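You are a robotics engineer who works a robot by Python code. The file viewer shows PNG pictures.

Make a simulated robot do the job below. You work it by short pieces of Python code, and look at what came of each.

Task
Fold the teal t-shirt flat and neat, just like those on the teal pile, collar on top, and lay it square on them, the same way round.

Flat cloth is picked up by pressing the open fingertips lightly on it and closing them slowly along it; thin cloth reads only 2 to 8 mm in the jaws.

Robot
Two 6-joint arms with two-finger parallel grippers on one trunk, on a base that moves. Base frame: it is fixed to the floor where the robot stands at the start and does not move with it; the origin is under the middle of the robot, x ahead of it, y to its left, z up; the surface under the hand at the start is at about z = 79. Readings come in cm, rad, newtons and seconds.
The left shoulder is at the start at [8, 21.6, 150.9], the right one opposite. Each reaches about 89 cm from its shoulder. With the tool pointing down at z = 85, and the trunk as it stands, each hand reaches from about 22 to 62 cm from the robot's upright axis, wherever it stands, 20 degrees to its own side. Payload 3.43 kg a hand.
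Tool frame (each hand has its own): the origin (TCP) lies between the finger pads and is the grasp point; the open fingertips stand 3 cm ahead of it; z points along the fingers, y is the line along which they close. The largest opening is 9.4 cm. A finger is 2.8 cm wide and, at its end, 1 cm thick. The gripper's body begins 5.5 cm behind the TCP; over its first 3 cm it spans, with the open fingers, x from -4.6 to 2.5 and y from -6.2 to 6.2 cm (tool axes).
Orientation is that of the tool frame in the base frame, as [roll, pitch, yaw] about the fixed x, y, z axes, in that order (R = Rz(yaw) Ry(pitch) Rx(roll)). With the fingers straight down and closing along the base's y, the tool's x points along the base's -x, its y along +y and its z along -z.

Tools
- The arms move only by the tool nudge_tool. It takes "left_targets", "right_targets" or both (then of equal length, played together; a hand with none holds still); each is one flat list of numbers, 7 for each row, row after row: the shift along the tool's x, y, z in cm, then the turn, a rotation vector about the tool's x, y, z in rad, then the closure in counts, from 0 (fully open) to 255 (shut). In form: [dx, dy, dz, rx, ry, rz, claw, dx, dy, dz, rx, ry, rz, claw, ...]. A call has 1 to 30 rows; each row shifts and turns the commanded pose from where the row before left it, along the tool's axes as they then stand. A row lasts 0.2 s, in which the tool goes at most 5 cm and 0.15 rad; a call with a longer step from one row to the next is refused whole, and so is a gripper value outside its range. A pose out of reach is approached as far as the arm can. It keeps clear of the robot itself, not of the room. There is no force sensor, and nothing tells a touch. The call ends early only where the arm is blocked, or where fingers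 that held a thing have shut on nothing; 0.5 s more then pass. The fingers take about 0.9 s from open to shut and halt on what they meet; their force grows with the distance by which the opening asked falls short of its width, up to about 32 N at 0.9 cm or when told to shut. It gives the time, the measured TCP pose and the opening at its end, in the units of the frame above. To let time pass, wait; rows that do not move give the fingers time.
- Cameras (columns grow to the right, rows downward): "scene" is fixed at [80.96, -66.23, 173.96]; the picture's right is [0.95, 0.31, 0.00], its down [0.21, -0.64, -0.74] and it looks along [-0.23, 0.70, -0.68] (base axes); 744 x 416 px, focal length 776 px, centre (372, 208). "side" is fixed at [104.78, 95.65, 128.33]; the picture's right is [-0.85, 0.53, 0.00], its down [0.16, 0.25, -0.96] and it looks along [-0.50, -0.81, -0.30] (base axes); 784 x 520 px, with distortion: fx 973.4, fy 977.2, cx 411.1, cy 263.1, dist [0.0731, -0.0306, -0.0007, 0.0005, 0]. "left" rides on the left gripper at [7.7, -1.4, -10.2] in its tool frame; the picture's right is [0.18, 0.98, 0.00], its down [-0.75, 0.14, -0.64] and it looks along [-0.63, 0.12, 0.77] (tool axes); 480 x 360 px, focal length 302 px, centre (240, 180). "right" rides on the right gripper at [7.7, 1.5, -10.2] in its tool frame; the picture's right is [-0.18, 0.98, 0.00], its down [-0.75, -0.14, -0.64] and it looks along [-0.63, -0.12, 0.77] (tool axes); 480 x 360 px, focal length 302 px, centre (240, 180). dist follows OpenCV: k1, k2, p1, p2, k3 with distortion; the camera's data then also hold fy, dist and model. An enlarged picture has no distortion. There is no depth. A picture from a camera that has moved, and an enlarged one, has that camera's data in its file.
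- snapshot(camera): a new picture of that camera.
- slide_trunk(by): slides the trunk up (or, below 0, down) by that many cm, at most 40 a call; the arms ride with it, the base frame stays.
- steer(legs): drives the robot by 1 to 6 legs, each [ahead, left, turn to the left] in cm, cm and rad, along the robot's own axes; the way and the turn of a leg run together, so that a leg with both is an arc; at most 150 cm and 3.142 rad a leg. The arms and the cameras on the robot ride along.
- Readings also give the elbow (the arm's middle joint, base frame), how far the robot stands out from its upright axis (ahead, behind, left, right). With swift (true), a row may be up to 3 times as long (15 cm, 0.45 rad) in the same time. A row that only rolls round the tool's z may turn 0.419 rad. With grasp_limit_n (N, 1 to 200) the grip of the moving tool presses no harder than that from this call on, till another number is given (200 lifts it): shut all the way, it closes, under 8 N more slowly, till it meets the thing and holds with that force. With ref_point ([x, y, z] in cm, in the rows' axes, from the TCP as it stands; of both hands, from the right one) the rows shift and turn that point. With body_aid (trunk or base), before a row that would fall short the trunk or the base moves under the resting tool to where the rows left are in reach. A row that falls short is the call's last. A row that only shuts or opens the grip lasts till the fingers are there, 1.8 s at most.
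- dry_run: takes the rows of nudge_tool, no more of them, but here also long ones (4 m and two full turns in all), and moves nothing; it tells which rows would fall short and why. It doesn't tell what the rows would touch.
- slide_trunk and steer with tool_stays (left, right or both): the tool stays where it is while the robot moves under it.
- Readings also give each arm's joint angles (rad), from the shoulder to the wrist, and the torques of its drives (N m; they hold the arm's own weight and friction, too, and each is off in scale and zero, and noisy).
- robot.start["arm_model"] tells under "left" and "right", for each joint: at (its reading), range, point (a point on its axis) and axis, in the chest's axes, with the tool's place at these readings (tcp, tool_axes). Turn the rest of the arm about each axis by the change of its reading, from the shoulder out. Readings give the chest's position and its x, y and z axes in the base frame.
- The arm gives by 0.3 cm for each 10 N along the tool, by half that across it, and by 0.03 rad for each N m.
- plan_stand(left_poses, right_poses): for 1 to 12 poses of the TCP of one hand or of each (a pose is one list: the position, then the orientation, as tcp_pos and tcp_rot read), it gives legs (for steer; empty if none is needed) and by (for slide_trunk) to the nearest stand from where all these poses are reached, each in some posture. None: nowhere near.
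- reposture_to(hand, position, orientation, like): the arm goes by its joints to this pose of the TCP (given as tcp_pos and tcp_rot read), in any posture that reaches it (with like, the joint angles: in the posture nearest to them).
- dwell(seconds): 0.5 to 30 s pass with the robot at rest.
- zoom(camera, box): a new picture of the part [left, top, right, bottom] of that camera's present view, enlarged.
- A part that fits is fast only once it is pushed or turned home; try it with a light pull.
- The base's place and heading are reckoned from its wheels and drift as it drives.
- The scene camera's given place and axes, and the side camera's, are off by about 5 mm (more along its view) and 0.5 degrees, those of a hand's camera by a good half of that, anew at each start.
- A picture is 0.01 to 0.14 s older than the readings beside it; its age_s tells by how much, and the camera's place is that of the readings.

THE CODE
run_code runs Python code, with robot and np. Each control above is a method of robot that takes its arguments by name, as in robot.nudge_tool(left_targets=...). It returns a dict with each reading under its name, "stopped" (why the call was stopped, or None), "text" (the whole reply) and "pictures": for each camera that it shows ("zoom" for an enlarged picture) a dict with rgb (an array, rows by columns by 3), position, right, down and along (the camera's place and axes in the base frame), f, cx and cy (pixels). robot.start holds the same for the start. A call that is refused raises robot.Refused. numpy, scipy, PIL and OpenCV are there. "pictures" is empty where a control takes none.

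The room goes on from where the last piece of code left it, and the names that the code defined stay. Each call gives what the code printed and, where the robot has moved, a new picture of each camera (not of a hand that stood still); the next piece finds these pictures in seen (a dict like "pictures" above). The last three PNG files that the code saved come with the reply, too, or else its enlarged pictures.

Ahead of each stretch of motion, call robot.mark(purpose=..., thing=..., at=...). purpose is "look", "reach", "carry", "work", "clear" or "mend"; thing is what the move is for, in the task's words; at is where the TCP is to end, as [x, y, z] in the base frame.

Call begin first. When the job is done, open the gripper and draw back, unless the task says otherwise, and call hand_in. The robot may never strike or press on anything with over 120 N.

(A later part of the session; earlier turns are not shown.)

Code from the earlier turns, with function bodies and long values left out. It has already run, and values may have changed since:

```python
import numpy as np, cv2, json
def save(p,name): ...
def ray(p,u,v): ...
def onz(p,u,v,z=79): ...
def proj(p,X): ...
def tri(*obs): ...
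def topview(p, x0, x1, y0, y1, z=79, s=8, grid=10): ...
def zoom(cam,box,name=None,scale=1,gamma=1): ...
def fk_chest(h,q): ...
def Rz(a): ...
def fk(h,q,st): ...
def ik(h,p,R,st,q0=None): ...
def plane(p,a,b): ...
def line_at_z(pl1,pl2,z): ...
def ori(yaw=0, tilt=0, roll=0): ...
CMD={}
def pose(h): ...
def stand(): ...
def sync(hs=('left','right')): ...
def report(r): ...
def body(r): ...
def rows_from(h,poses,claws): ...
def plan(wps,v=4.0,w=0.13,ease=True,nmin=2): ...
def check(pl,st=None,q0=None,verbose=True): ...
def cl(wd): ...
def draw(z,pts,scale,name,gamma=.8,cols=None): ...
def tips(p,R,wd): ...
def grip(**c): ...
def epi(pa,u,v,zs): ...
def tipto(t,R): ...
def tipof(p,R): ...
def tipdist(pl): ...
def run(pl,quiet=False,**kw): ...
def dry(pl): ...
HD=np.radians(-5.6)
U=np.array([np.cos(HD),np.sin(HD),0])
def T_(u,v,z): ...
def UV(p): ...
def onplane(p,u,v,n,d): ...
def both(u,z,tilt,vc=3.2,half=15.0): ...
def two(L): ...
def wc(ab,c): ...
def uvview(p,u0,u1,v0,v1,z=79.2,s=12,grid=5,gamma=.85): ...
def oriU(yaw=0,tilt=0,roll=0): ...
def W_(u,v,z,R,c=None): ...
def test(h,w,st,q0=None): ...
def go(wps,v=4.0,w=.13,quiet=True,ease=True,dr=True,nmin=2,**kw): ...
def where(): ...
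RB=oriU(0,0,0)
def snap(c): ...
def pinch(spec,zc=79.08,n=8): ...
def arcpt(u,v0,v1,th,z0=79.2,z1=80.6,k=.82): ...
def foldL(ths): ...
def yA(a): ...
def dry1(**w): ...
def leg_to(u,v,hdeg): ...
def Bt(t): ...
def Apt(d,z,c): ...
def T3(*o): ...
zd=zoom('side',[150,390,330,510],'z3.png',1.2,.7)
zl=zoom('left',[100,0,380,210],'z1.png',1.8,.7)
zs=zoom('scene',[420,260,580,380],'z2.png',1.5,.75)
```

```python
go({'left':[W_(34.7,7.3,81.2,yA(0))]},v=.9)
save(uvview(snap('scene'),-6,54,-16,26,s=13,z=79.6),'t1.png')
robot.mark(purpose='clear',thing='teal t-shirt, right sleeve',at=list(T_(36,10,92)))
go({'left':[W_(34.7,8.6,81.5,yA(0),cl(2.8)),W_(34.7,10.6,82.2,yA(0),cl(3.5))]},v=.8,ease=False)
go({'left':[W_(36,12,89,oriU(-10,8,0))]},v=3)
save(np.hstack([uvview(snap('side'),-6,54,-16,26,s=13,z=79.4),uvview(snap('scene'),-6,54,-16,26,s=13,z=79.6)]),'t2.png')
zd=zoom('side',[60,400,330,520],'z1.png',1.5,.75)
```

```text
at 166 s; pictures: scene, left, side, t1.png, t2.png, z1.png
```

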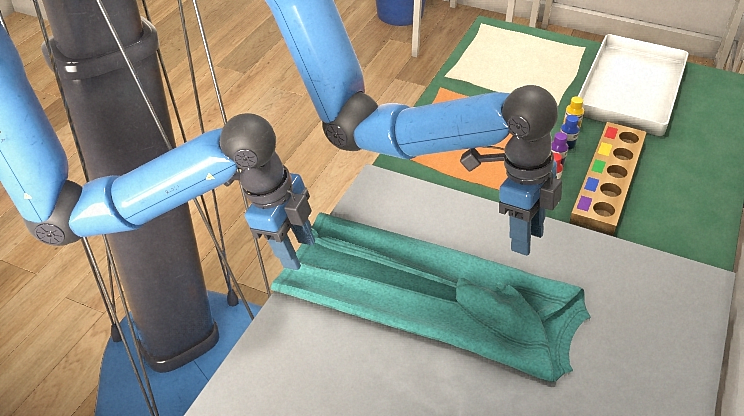

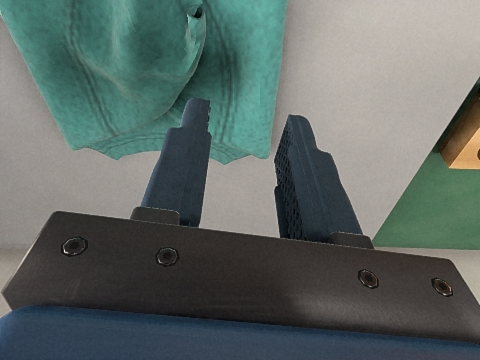

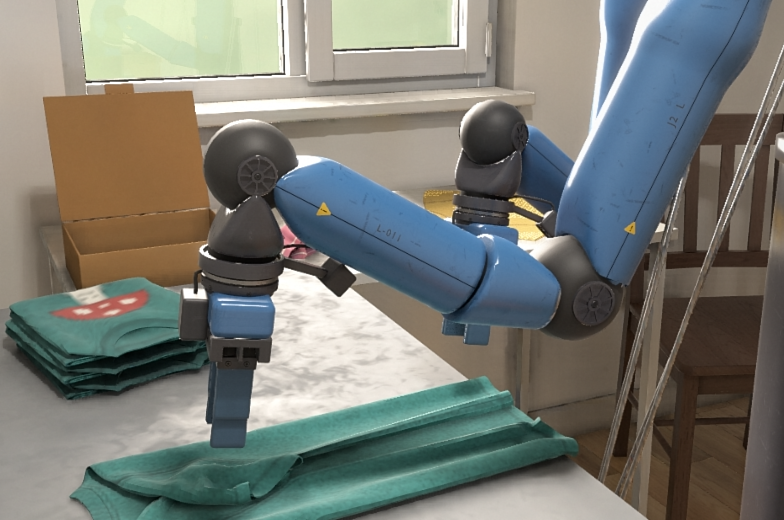

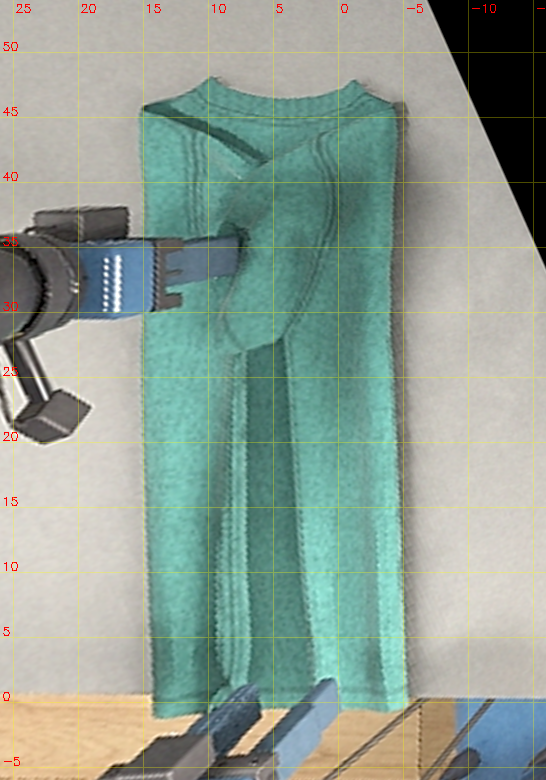

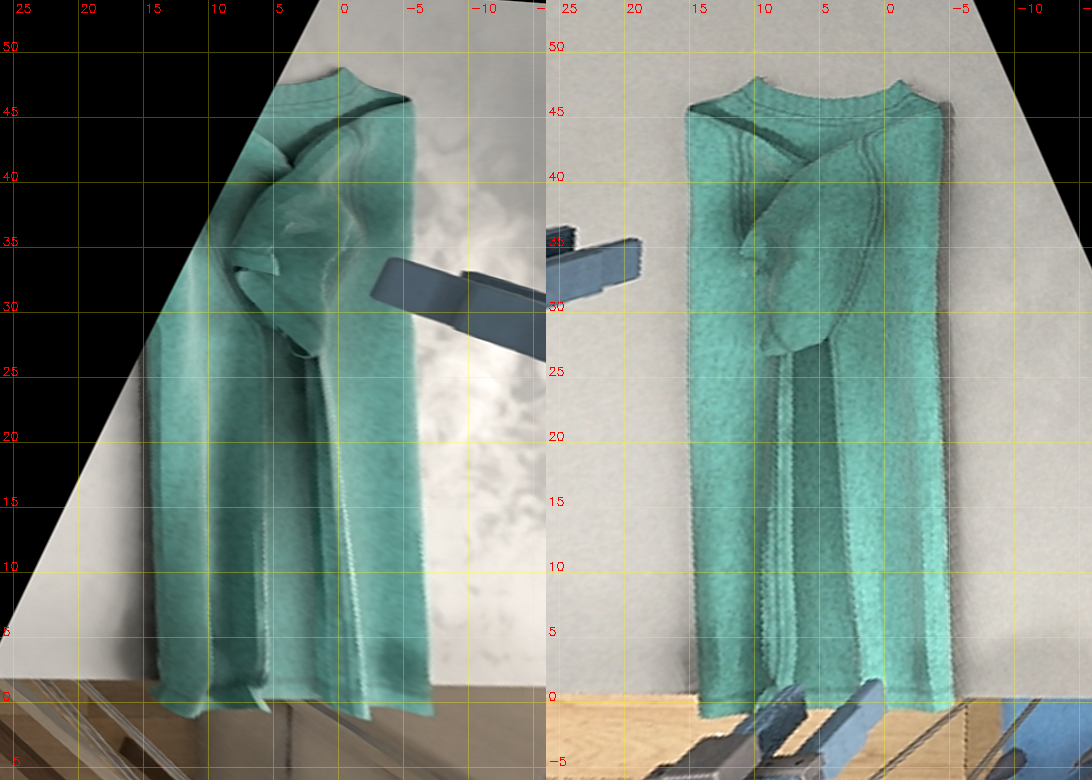

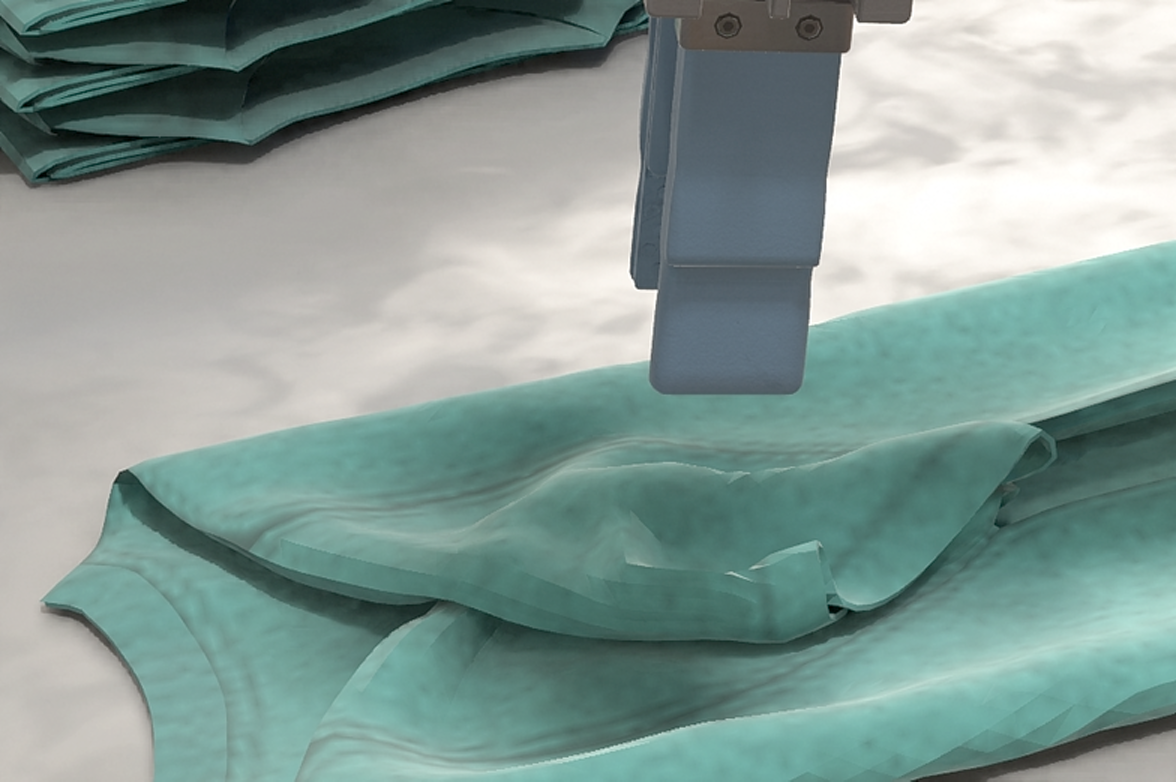

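```python
lg=leg_to(-25.6,2.0,0);print(lg)
robot.mark(purpose='reach',thing='teal t-shirt, hem',at=list(T_(4.5,4.6,83)))
r=body(robot.steer(legs=[lg],tool_stays='both'));where();print(UV([*stand()[:2],0]),np.degrees(stand()[2]-HD))
go({'right':[W_(4.6,4.5,83.0,RB,0)]},v=3,quiet=False)
pr=snap('right');plf=snap('left')
save(np.hstack([uvview(pr,-4,30,-10,20,s=16,z=79.6,grid=2),uvview(plf,20,54,-10,20,s=16,z=79.6,grid=2)]),'t1.png')
zr=zoom('right',[40,0,460,240],'z1.png',2)
```

```text
[2.2249609772219263, -0.9073069369579843, 0.4962615618883175]
t 171.1 stopped None base [15.15, 17.77, -0.099] chest z 132.74
  left [76.81, 21.06, 92.03] [3.14, 0.14, 2.866] w 3.6 err [0. 0. 0.] q [-0.23, 0.517, 0.0, 1.464, -0.009, -1.843, 0.049] tau [0.4, 18.62, 0.1, 7.26, -0.03, 0.12, -0.02]
  right [43.19, 9.13, 89.91] [3.016, 0.213, 3.023] w 4.06 err [0. 0. 0.] q [-0.674, -0.332, 0.0, 2.421, -0.038, -1.847, 0.667] tau [0.14, 3.07, 0.45, 6.22, 0.06, 0.3, -0.01]
left tip [36.05 11.62 89.06] w 3.6 err [0. 0. 0.] tau [0.4, 18.62, 0.1, 7.26]
right tip [ 3.98 -3.1  87.  ] w 4.06 err [0. 0. 0.] tau [0.14, 3.07, 0.45, 6.22]
[-25.52   2.41   0.  ] -0.0011283201748150387
right rows 4 worst 0.03 dq 0.13 min elbow z 96.3 qend [-0.82 -0.05  0.    2.05  0.   -2.01  0.82]
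t 172.3 stopped None base [15.15, 17.77, -0.099] chest z 132.74
  left [76.84, 21.09, 92.01] [3.14, 0.14, 2.866] w 3.6 err [ 0.03  0.03 -0.02] q [-0.23, 0.517, 0.0, 1.464, -0.009, -1.843, 0.049] tau [0.4, 18.31, 0.14, 7.27, 0.01, 0.1, -0.02]
  right [45.24, 16.95, 85.96] [-3.14, 0.002, 3.044] w 9.41 err [ 0.02  0.02 -0.04] q [-0.82, -0.045, 0.0, 2.054, -0.002, -2.007, 0.819] tau [0.34, 7.14, 0.77, 6.94, 0.26, 0.05, -0.06]
at 172 s; pictures: scene, right, side, t1.png, z1.png
```

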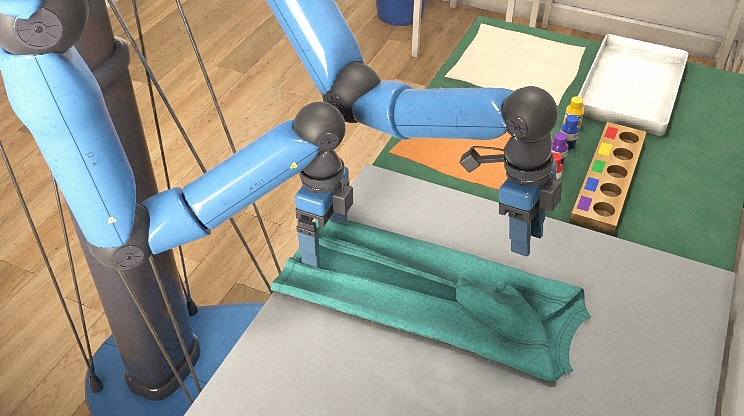

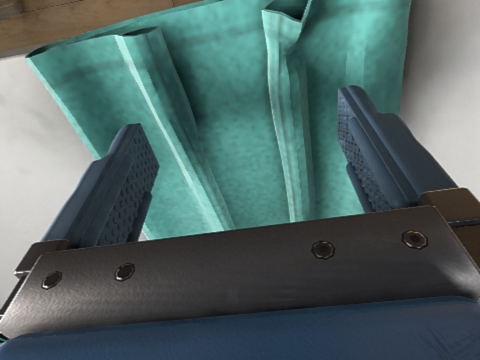

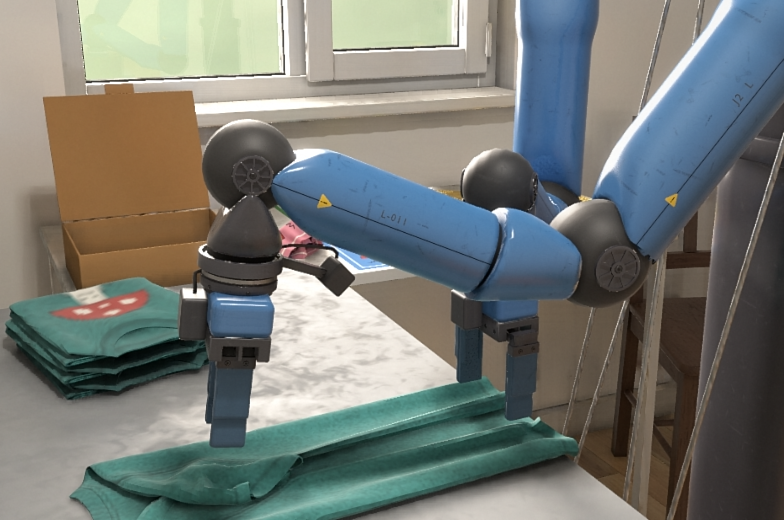

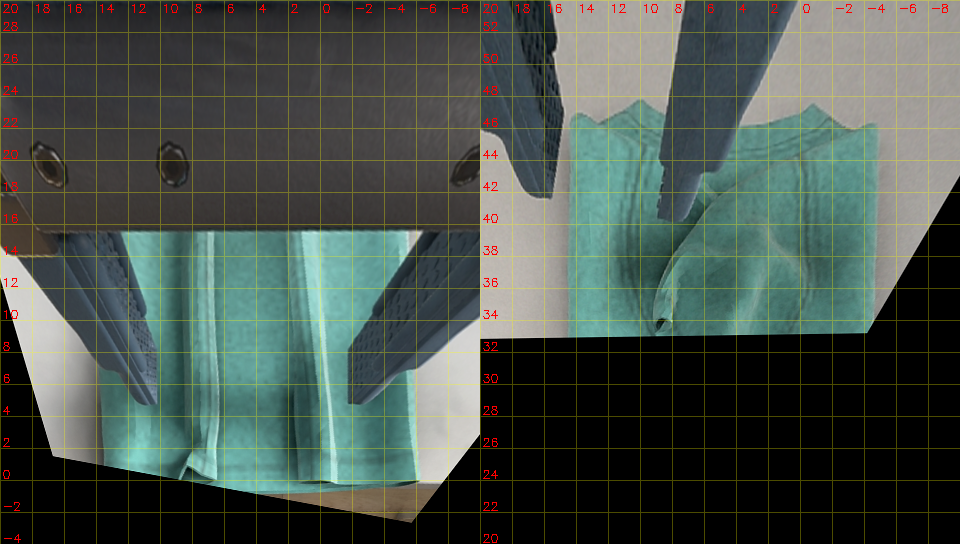

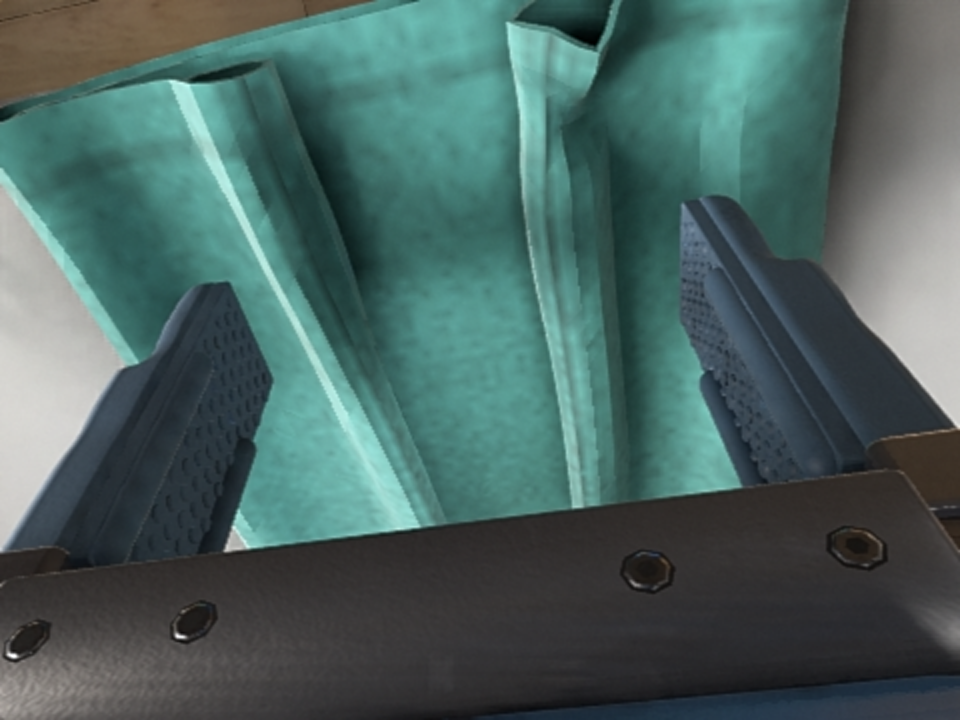

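```python
robot.mark(purpose='work',thing='teal t-shirt, slide the hem over the table edge',at=list(T_(2.4,3.9,82.3)))
go({'right':[W_(4.7,3.9,80.3,RB),W_(4.7,3.9,79.3,RB)]},v=[2,.7],dr=False);where()
go({'right':[W_(2.4,3.9,79.3,RB)]},v=.6,dr=False);where()
save(np.hstack([uvview(snap('side'),-6,54,-16,26,s=13,z=79.4),uvview(snap('scene'),-6,54,-16,26,s=13,z=79.6)]),'t2.png')
zd2=zoom('side',[380,350,620,500],'z2.png',1.4,.75)
```

```text
left tip [36.05 11.66 89.07] w 3.6 err [0.   0.04 0.01] tau [0.23, 18.04, 0.14, 7.09]
right tip [ 4.71  3.91 79.45] w 9.41 err [0.   0.01 0.15] tau [0.02, 5.83, 0.24, 5.48]
left tip [36.07 11.66 89.04] w 3.6 err [ 0.02  0.03 -0.02] tau [0.24, 18.39, 0.1, 7.49]
right tip [ 2.48  3.94 79.47] w 9.41 err [0.07 0.03 0.17] tau [-0.21, 4.1, 0.19, 5.14]
at 175 s; pictures: scene, right, side, t2.png, z2.png
```

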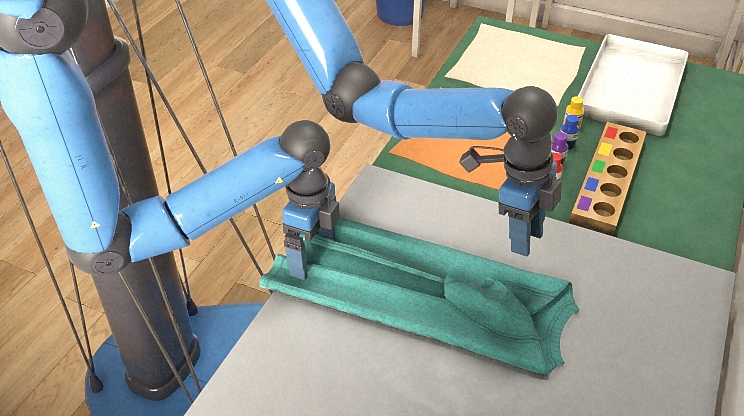

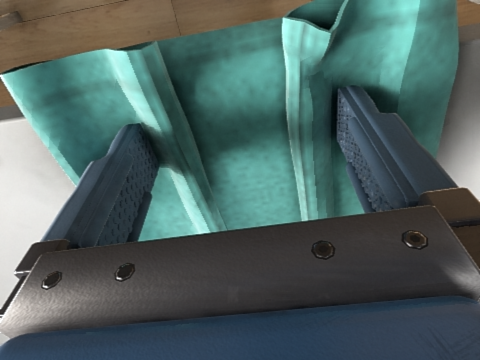

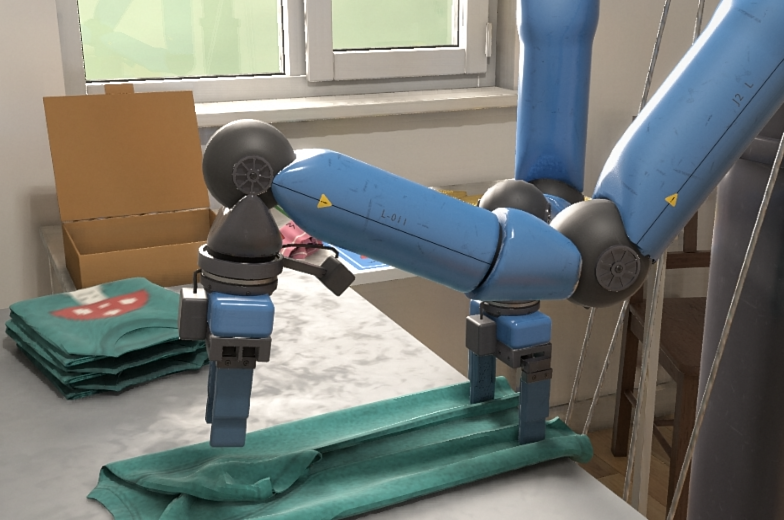

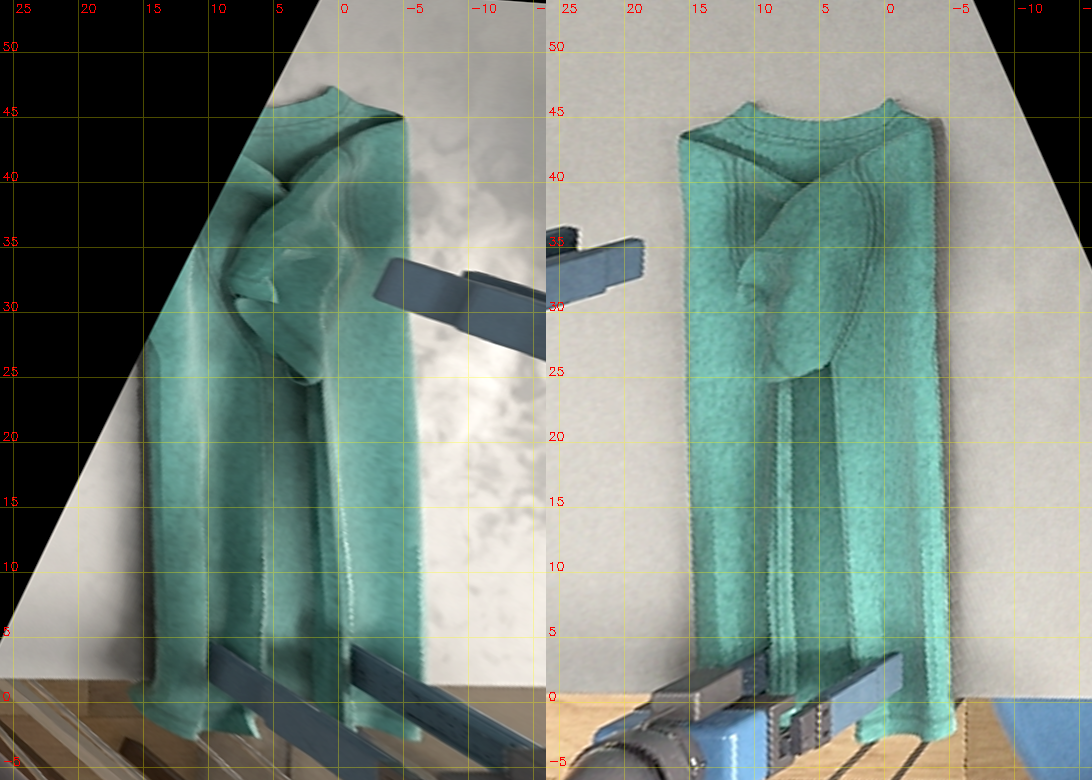

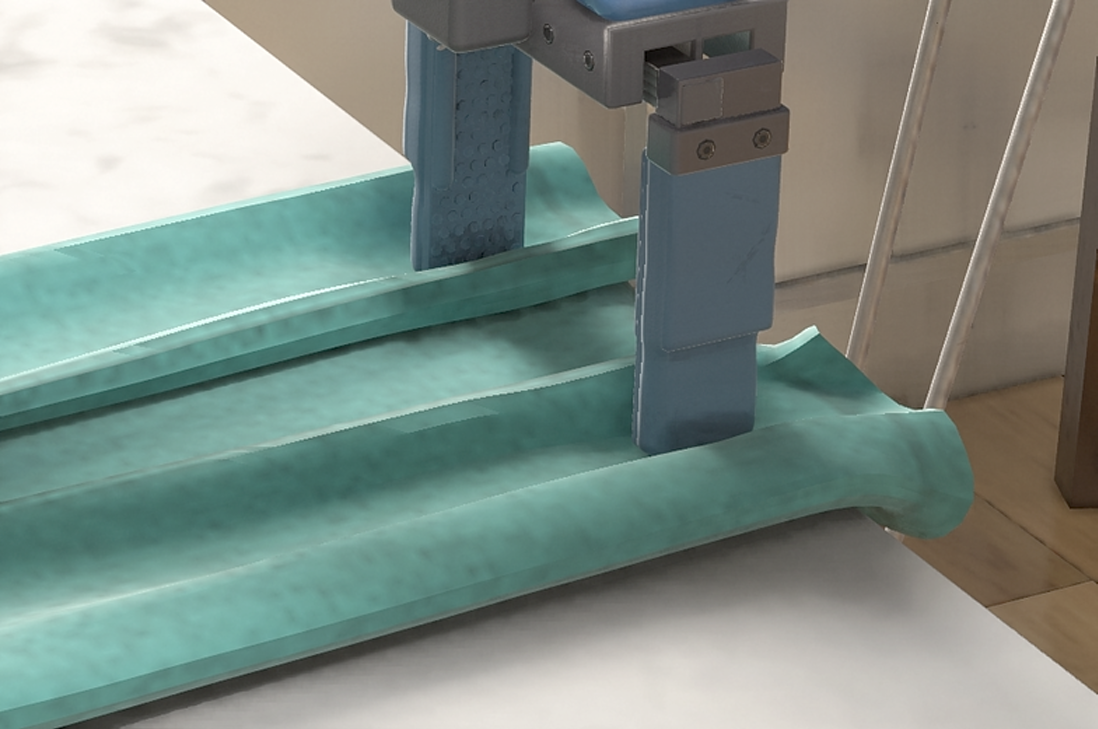

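```python
RLs=oriU(0,0,-88.5);RRs=oriU(0,0,91.5)
robot.mark(purpose='reach',thing='teal t-shirt, folded shoulders',at=list(T_(43.6,-2,88)))
go({'right':[W_(3.5,3,83,RB)]},v=2,dr=False)
wps={'right':[W_(18,-5,87,oriU(15,10,20),cl(5)),W_(43.6,-2.2,91.5,RRs,cl(5))],
     'left':[W_(39,15,90,oriU(-10,6,-30),cl(5)),W_(42.8,13.6,91.5,RLs,cl(5))]}
go(wps,w=.14,quiet=False)
r=body(robot.slide_trunk(by=-6.5));where()
pr=snap('right');plf=snap('left')
save(np.hstack([uvview(plf,30,52,-10,20,s=20,z=79.6,grid=2),uvview(pr,30,52,-10,20,s=20,z=79.6,grid=2)]),'t1.png')
```

```text
right rows 13 worst 0.08 dq 0.28 min elbow z 96.3 qend [-0.27  0.94  0.    0.77  0.   -1.71 -1.33]
left rows 13 worst 0.0 dq 0.13 min elbow z 103.2 qend [-0.17  0.84  0.    0.96  0.   -1.8  -1.37]
arm gap 15.8
t 179.0 stopped None base [15.15, 17.77, -0.099] chest z 132.74
  left [84.16, 22.26, 94.49] [-3.138, 0.0, 1.503] w 5.0 err [ 0.04  0.   -0.01] q [-0.169, 0.845, 0.0, 0.955, 0.002, -1.803, -1.372] tau [0.38, 22.39, 0.11, 7.65, -0.02, -0.06, 0.01]
  right [83.38, 6.4, 94.5] [3.14, -0.002, -1.642] w 5.18 err [ 0.   -0.06  0.  ] q [-0.271, 0.942, 0.0, 0.763, -0.002, -1.707, -1.328] tau [-0.21, 21.5, 0.51, 6.81, 0.07, -0.05, 0.03]
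t 180.3 stopped None base [15.16, 17.77, -0.099] chest z 126.26
  left [84.2, 22.28, 88.08] [-3.14, 0.002, 1.503] w 5.0 err [0. 0. 0.] q [-0.169, 0.843, 0.0, 0.958, 0.002, -1.805, -1.37] tau [0.22, 22.61, 0.12, 7.08, -0.05, 0.03, -0.03]
  right [83.39, 6.46, 88.0] [3.14, -0.002, -1.642] w 5.18 err [0. 0. 0.] q [-0.271, 0.941, 0.0, 0.764, -0.002, -1.707, -1.326] tau [-0.01, 21.7, 0.32, 6.67, 0.09, 0.02, -0.05]
left tip [42.87 13.62 85.08] w 5.0 err [0. 0. 0.] tau [0.22, 22.61, 0.12, 7.08]
right tip [43.61 -2.2  85.  ] w 5.18 err [0. 0. 0.] tau [-0.01, 21.7, 0.32, 6.67]
at 180 s; pictures: scene, right, left, side, t1.png
```

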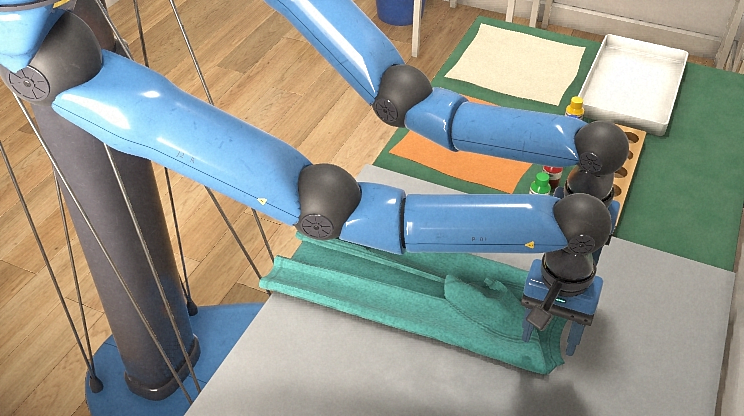

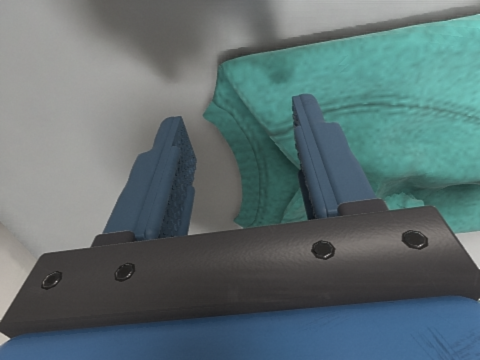

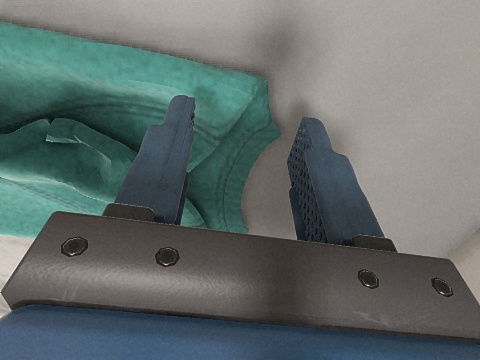

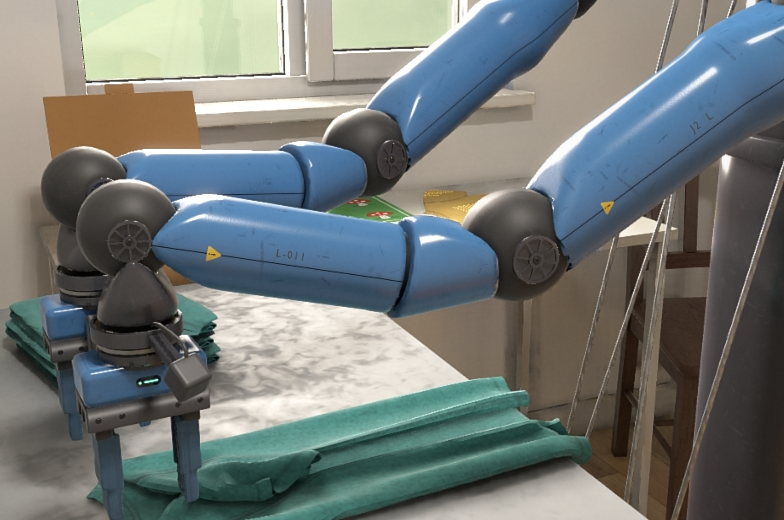

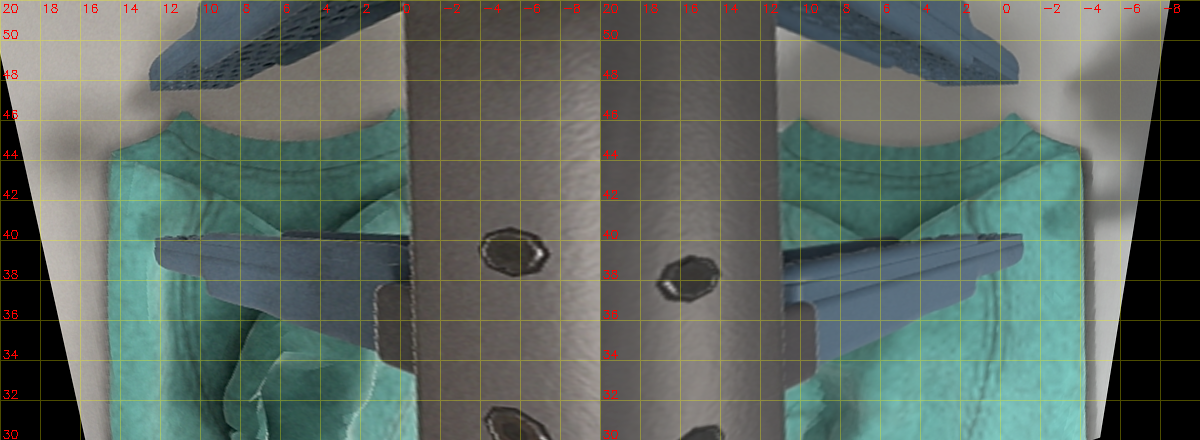

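```python
robot.mark(purpose='reach',thing='teal t-shirt, folded shoulders',at=list(T_(44.3,-2.4,82.4)))
r=body(robot.slide_trunk(by=-2.5))
go({'left':[W_(43.9,13.0,81.3,RLs,cl(5)),W_(43.9,13.0,79.5,RLs)],'right':[W_(44.3,-2.4,81.3,RRs,cl(5)),W_(44.3,-2.4,79.5,RRs)]},v=[1.5,.9],quiet=False);where()
zr=zoom('right',[130,20,370,200],'z1.png',1.8);zl=zoom('left',[130,20,370,200],'z2.png',1.8)
print(CMD['left'][1][:,1]@U,CMD['right'][1][:,1]@U)
```

```text
t 181.4 stopped None base [15.16, 17.77, -0.099] chest z 123.73
  left [84.15, 22.25, 85.57] [-3.138, 0.0, 1.503] w 5.0 err [0. 0. 0.] q [-0.169, 0.843, 0.0, 0.958, 0.002, -1.805, -1.37] tau [0.29, 22.36, 0.1, 7.21, -0.05, 0.03, -0.04]
  right [83.39, 6.46, 85.47] [-3.142, -0.002, -1.642] w 5.18 err [0. 0. 0.] q [-0.271, 0.942, 0.0, 0.763, 0.0, -1.705, -1.326] tau [-0.01, 21.46, 0.53, 6.53, 0.04, 0.05, -0.01]
left rows 5 worst 0.0 dq 0.07 min elbow z 103.0 qend [-0.18  0.89  0.    0.78  0.   -1.66 -1.37]
right rows 5 worst 0.0 dq 0.07 min elbow z 106.0 qend [-0.26  0.99  0.    0.57  0.   -1.56 -1.33]
arm gap 15.4
t 182.6 stopped None base [15.15, 17.77, -0.099] chest z 123.74
  left [85.19, 21.6, 82.52] [3.138, -0.003, 1.494] w 5.0 err [0.03 0.05 0.02] q [-0.178, 0.885, 0.0, 0.784, -0.003, -1.665, -1.372] tau [0.29, 22.99, 0.12, 6.85, 0.01, 0.1, -0.06]
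  right [84.08, 6.24, 82.54] [3.14, -0.002, -1.642] w 5.18 err [0.03 0.05 0.04] q [-0.265, 0.991, 0.0, 0.571, 0.0, -1.564, -1.332] tau [0.03, 21.85, 0.36, 6.56, 0.07, -0.01, -0.03]
left tip [43.94 13.06 79.52] w 5.0 err [0.03 0.05 0.02] tau [0.29, 22.99, 0.12, 6.85]
right tip [44.32 -2.35 79.54] w 5.18 err [0.03 0.05 0.04] tau [0.03, 21.85, 0.36, 6.56]
0.9996573249755575 -0.9996573249755575
at 183 s; pictures: scene, right, left, side, z1.png, z2.png
```

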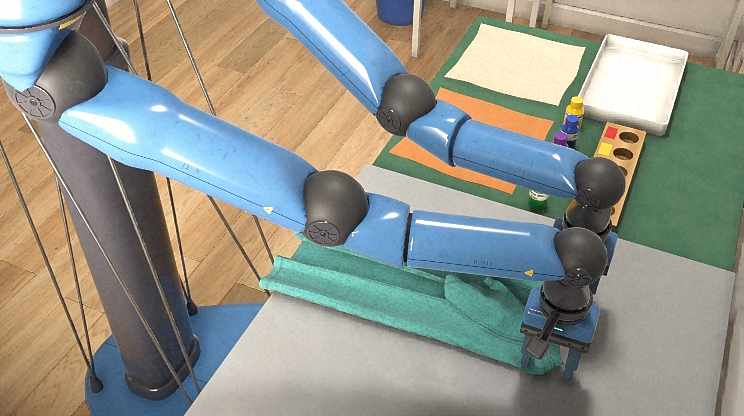

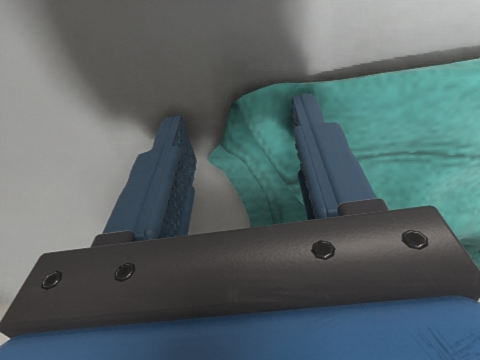

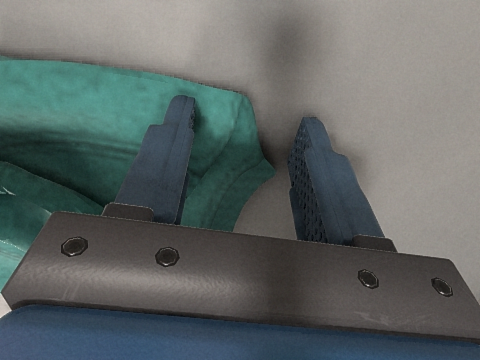

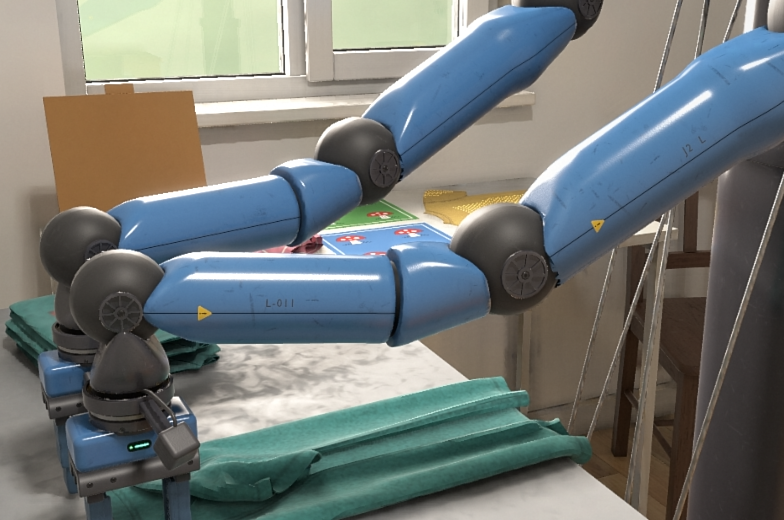

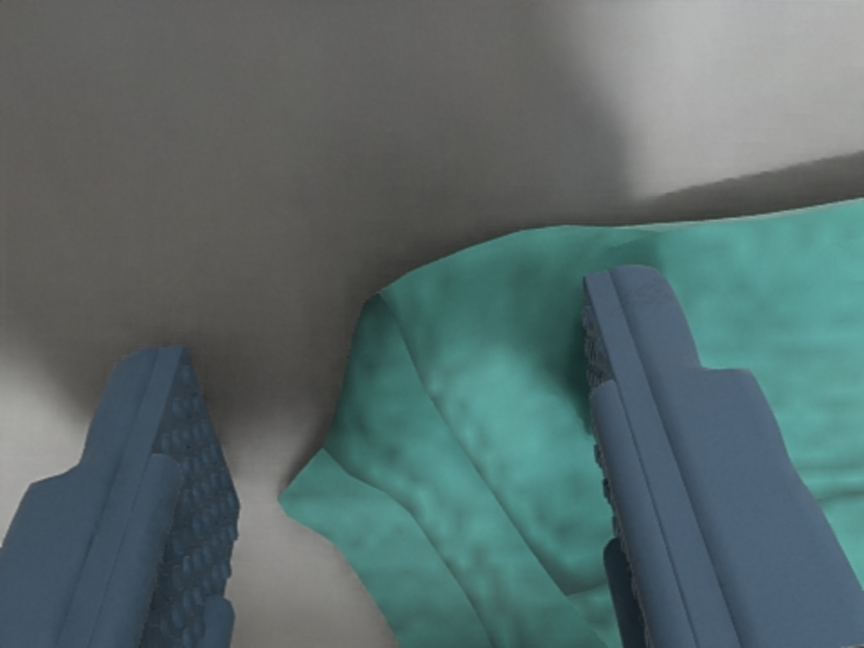

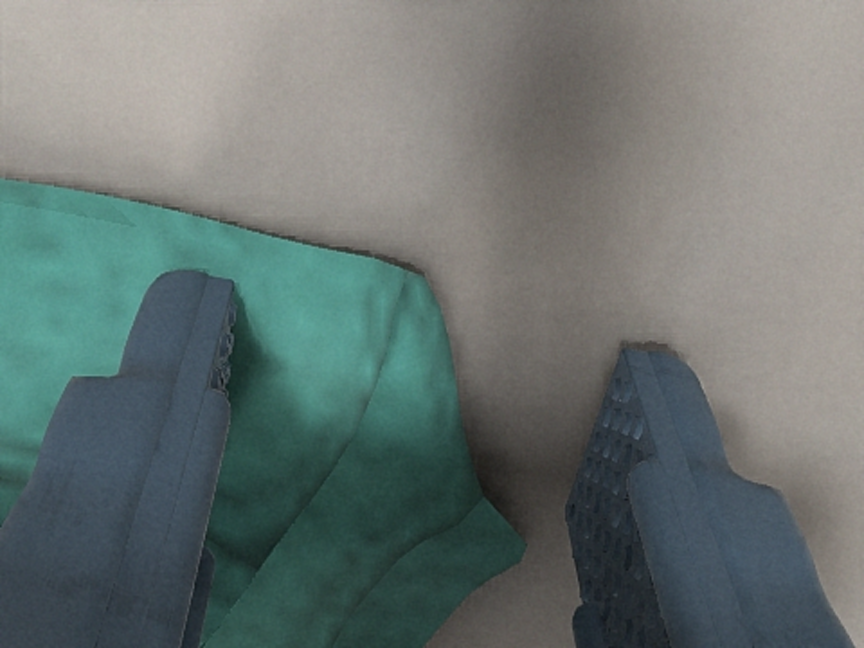

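```python
robot.mark(purpose='work',thing='teal t-shirt, pinch the folded shoulders',at=list(T_(42.2,-2.4,82.3)))
r=pinch({'left':(-1,5.0),'right':(1,5.1)},zc=79.25);where()
zr=zoom('right',[130,20,370,200],'z1.png',1.8);zl=zoom('left',[130,20,370,200],'z2.png',1.8)
zs=zoom('scene',[490,270,620,400],'z3.png',1.5,.75)
```

```text
left tip [41.78 12.95 79.47] w 0.32 err [0.01 0.01 0.22] tau [0.36, 19.49, 0.13, 5.39]
right tip [42.11 -2.41 79.45] w 0.28 err [-0.    0.04  0.2 ] tau [0.21, 19.42, 0.33, 5.47]
at 185 s; pictures: scene, right, left, side, z1.png, z2.png, z3.png
```

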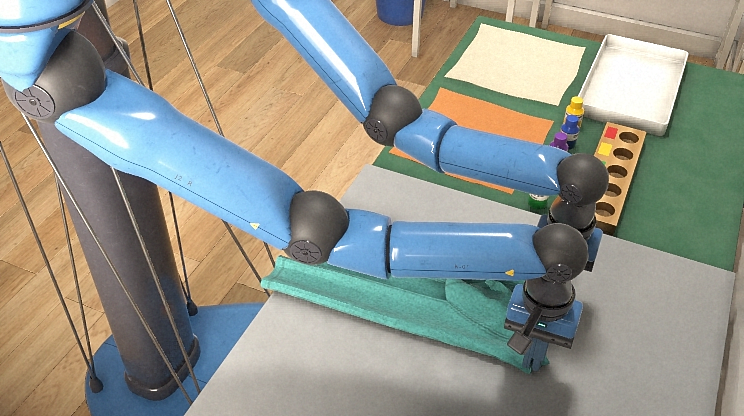

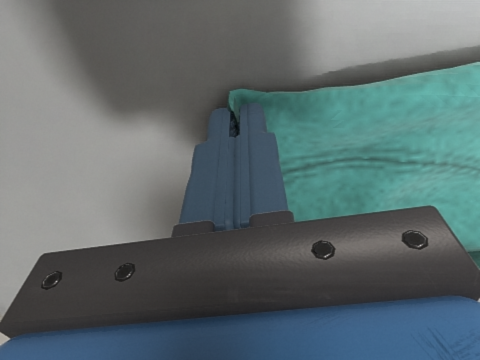

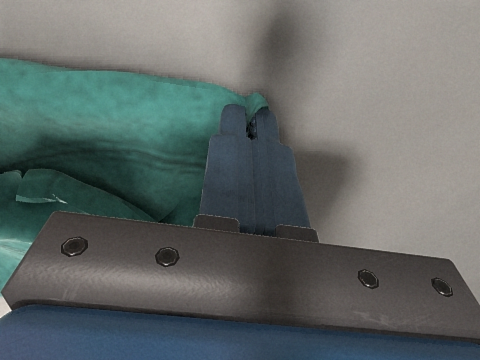

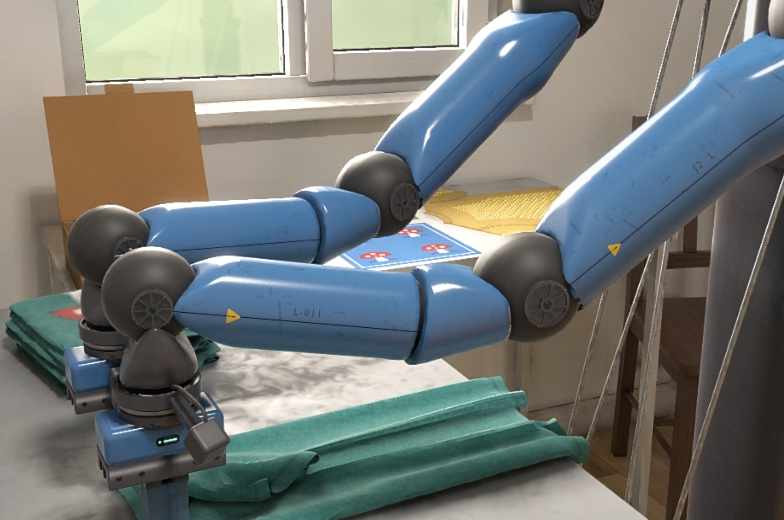

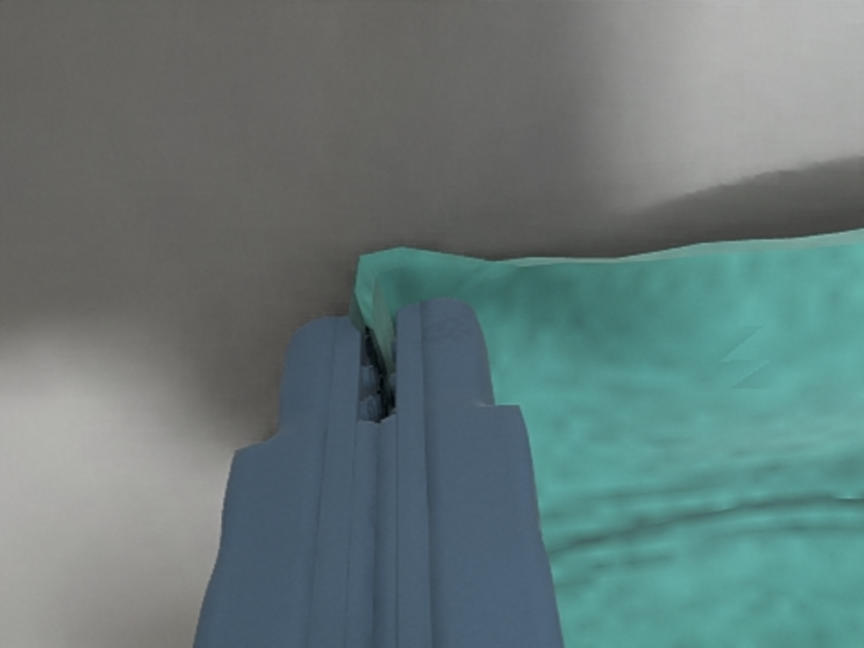

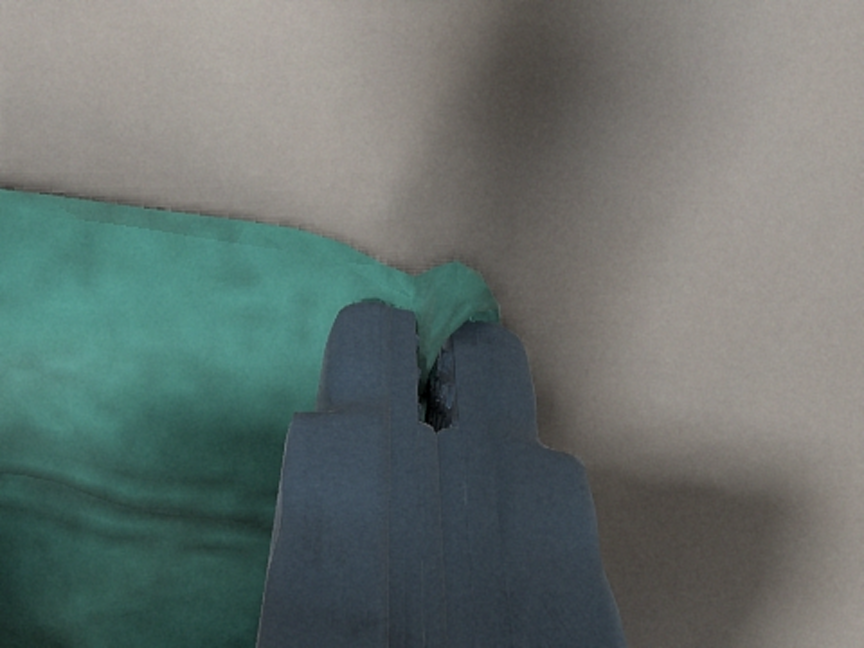

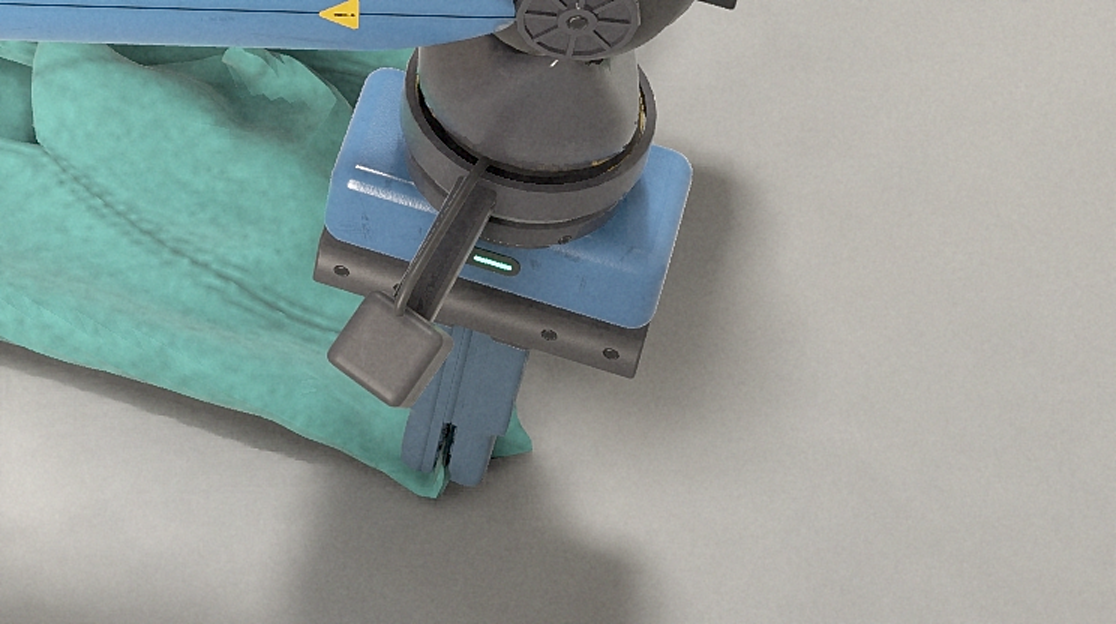

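```python
import inspect
where(); print(stand())
for c in ('scene','side','left','right'):
    p=snap(c); globals()['Q_'+c]=p
from PIL import Image
Image.fromarray(Q_scene['rgb']).resize((1488,832)).save('a.png')
Image.fromarray(Q_side['rgb']).save('b.png')
Image.fromarray(np.hstack([Q_left['rgb'],Q_right['rgb']])).resize((1440,540)).save('c.png')
```

```text
left tip [41.78 12.95 79.47] w 0.32 err [0.01 0.01 0.22] tau [0.36, 19.49, 0.13, 5.39]
right tip [42.11 -2.41 79.45] w 0.28 err [-0.    0.04  0.2 ] tau [0.21, 19.42, 0.33, 5.47]
(14.96, 17.82, np.float64(-0.09775813101374965), 123.74)
at 185 s; pictures: a.png, b.png, c.png
```

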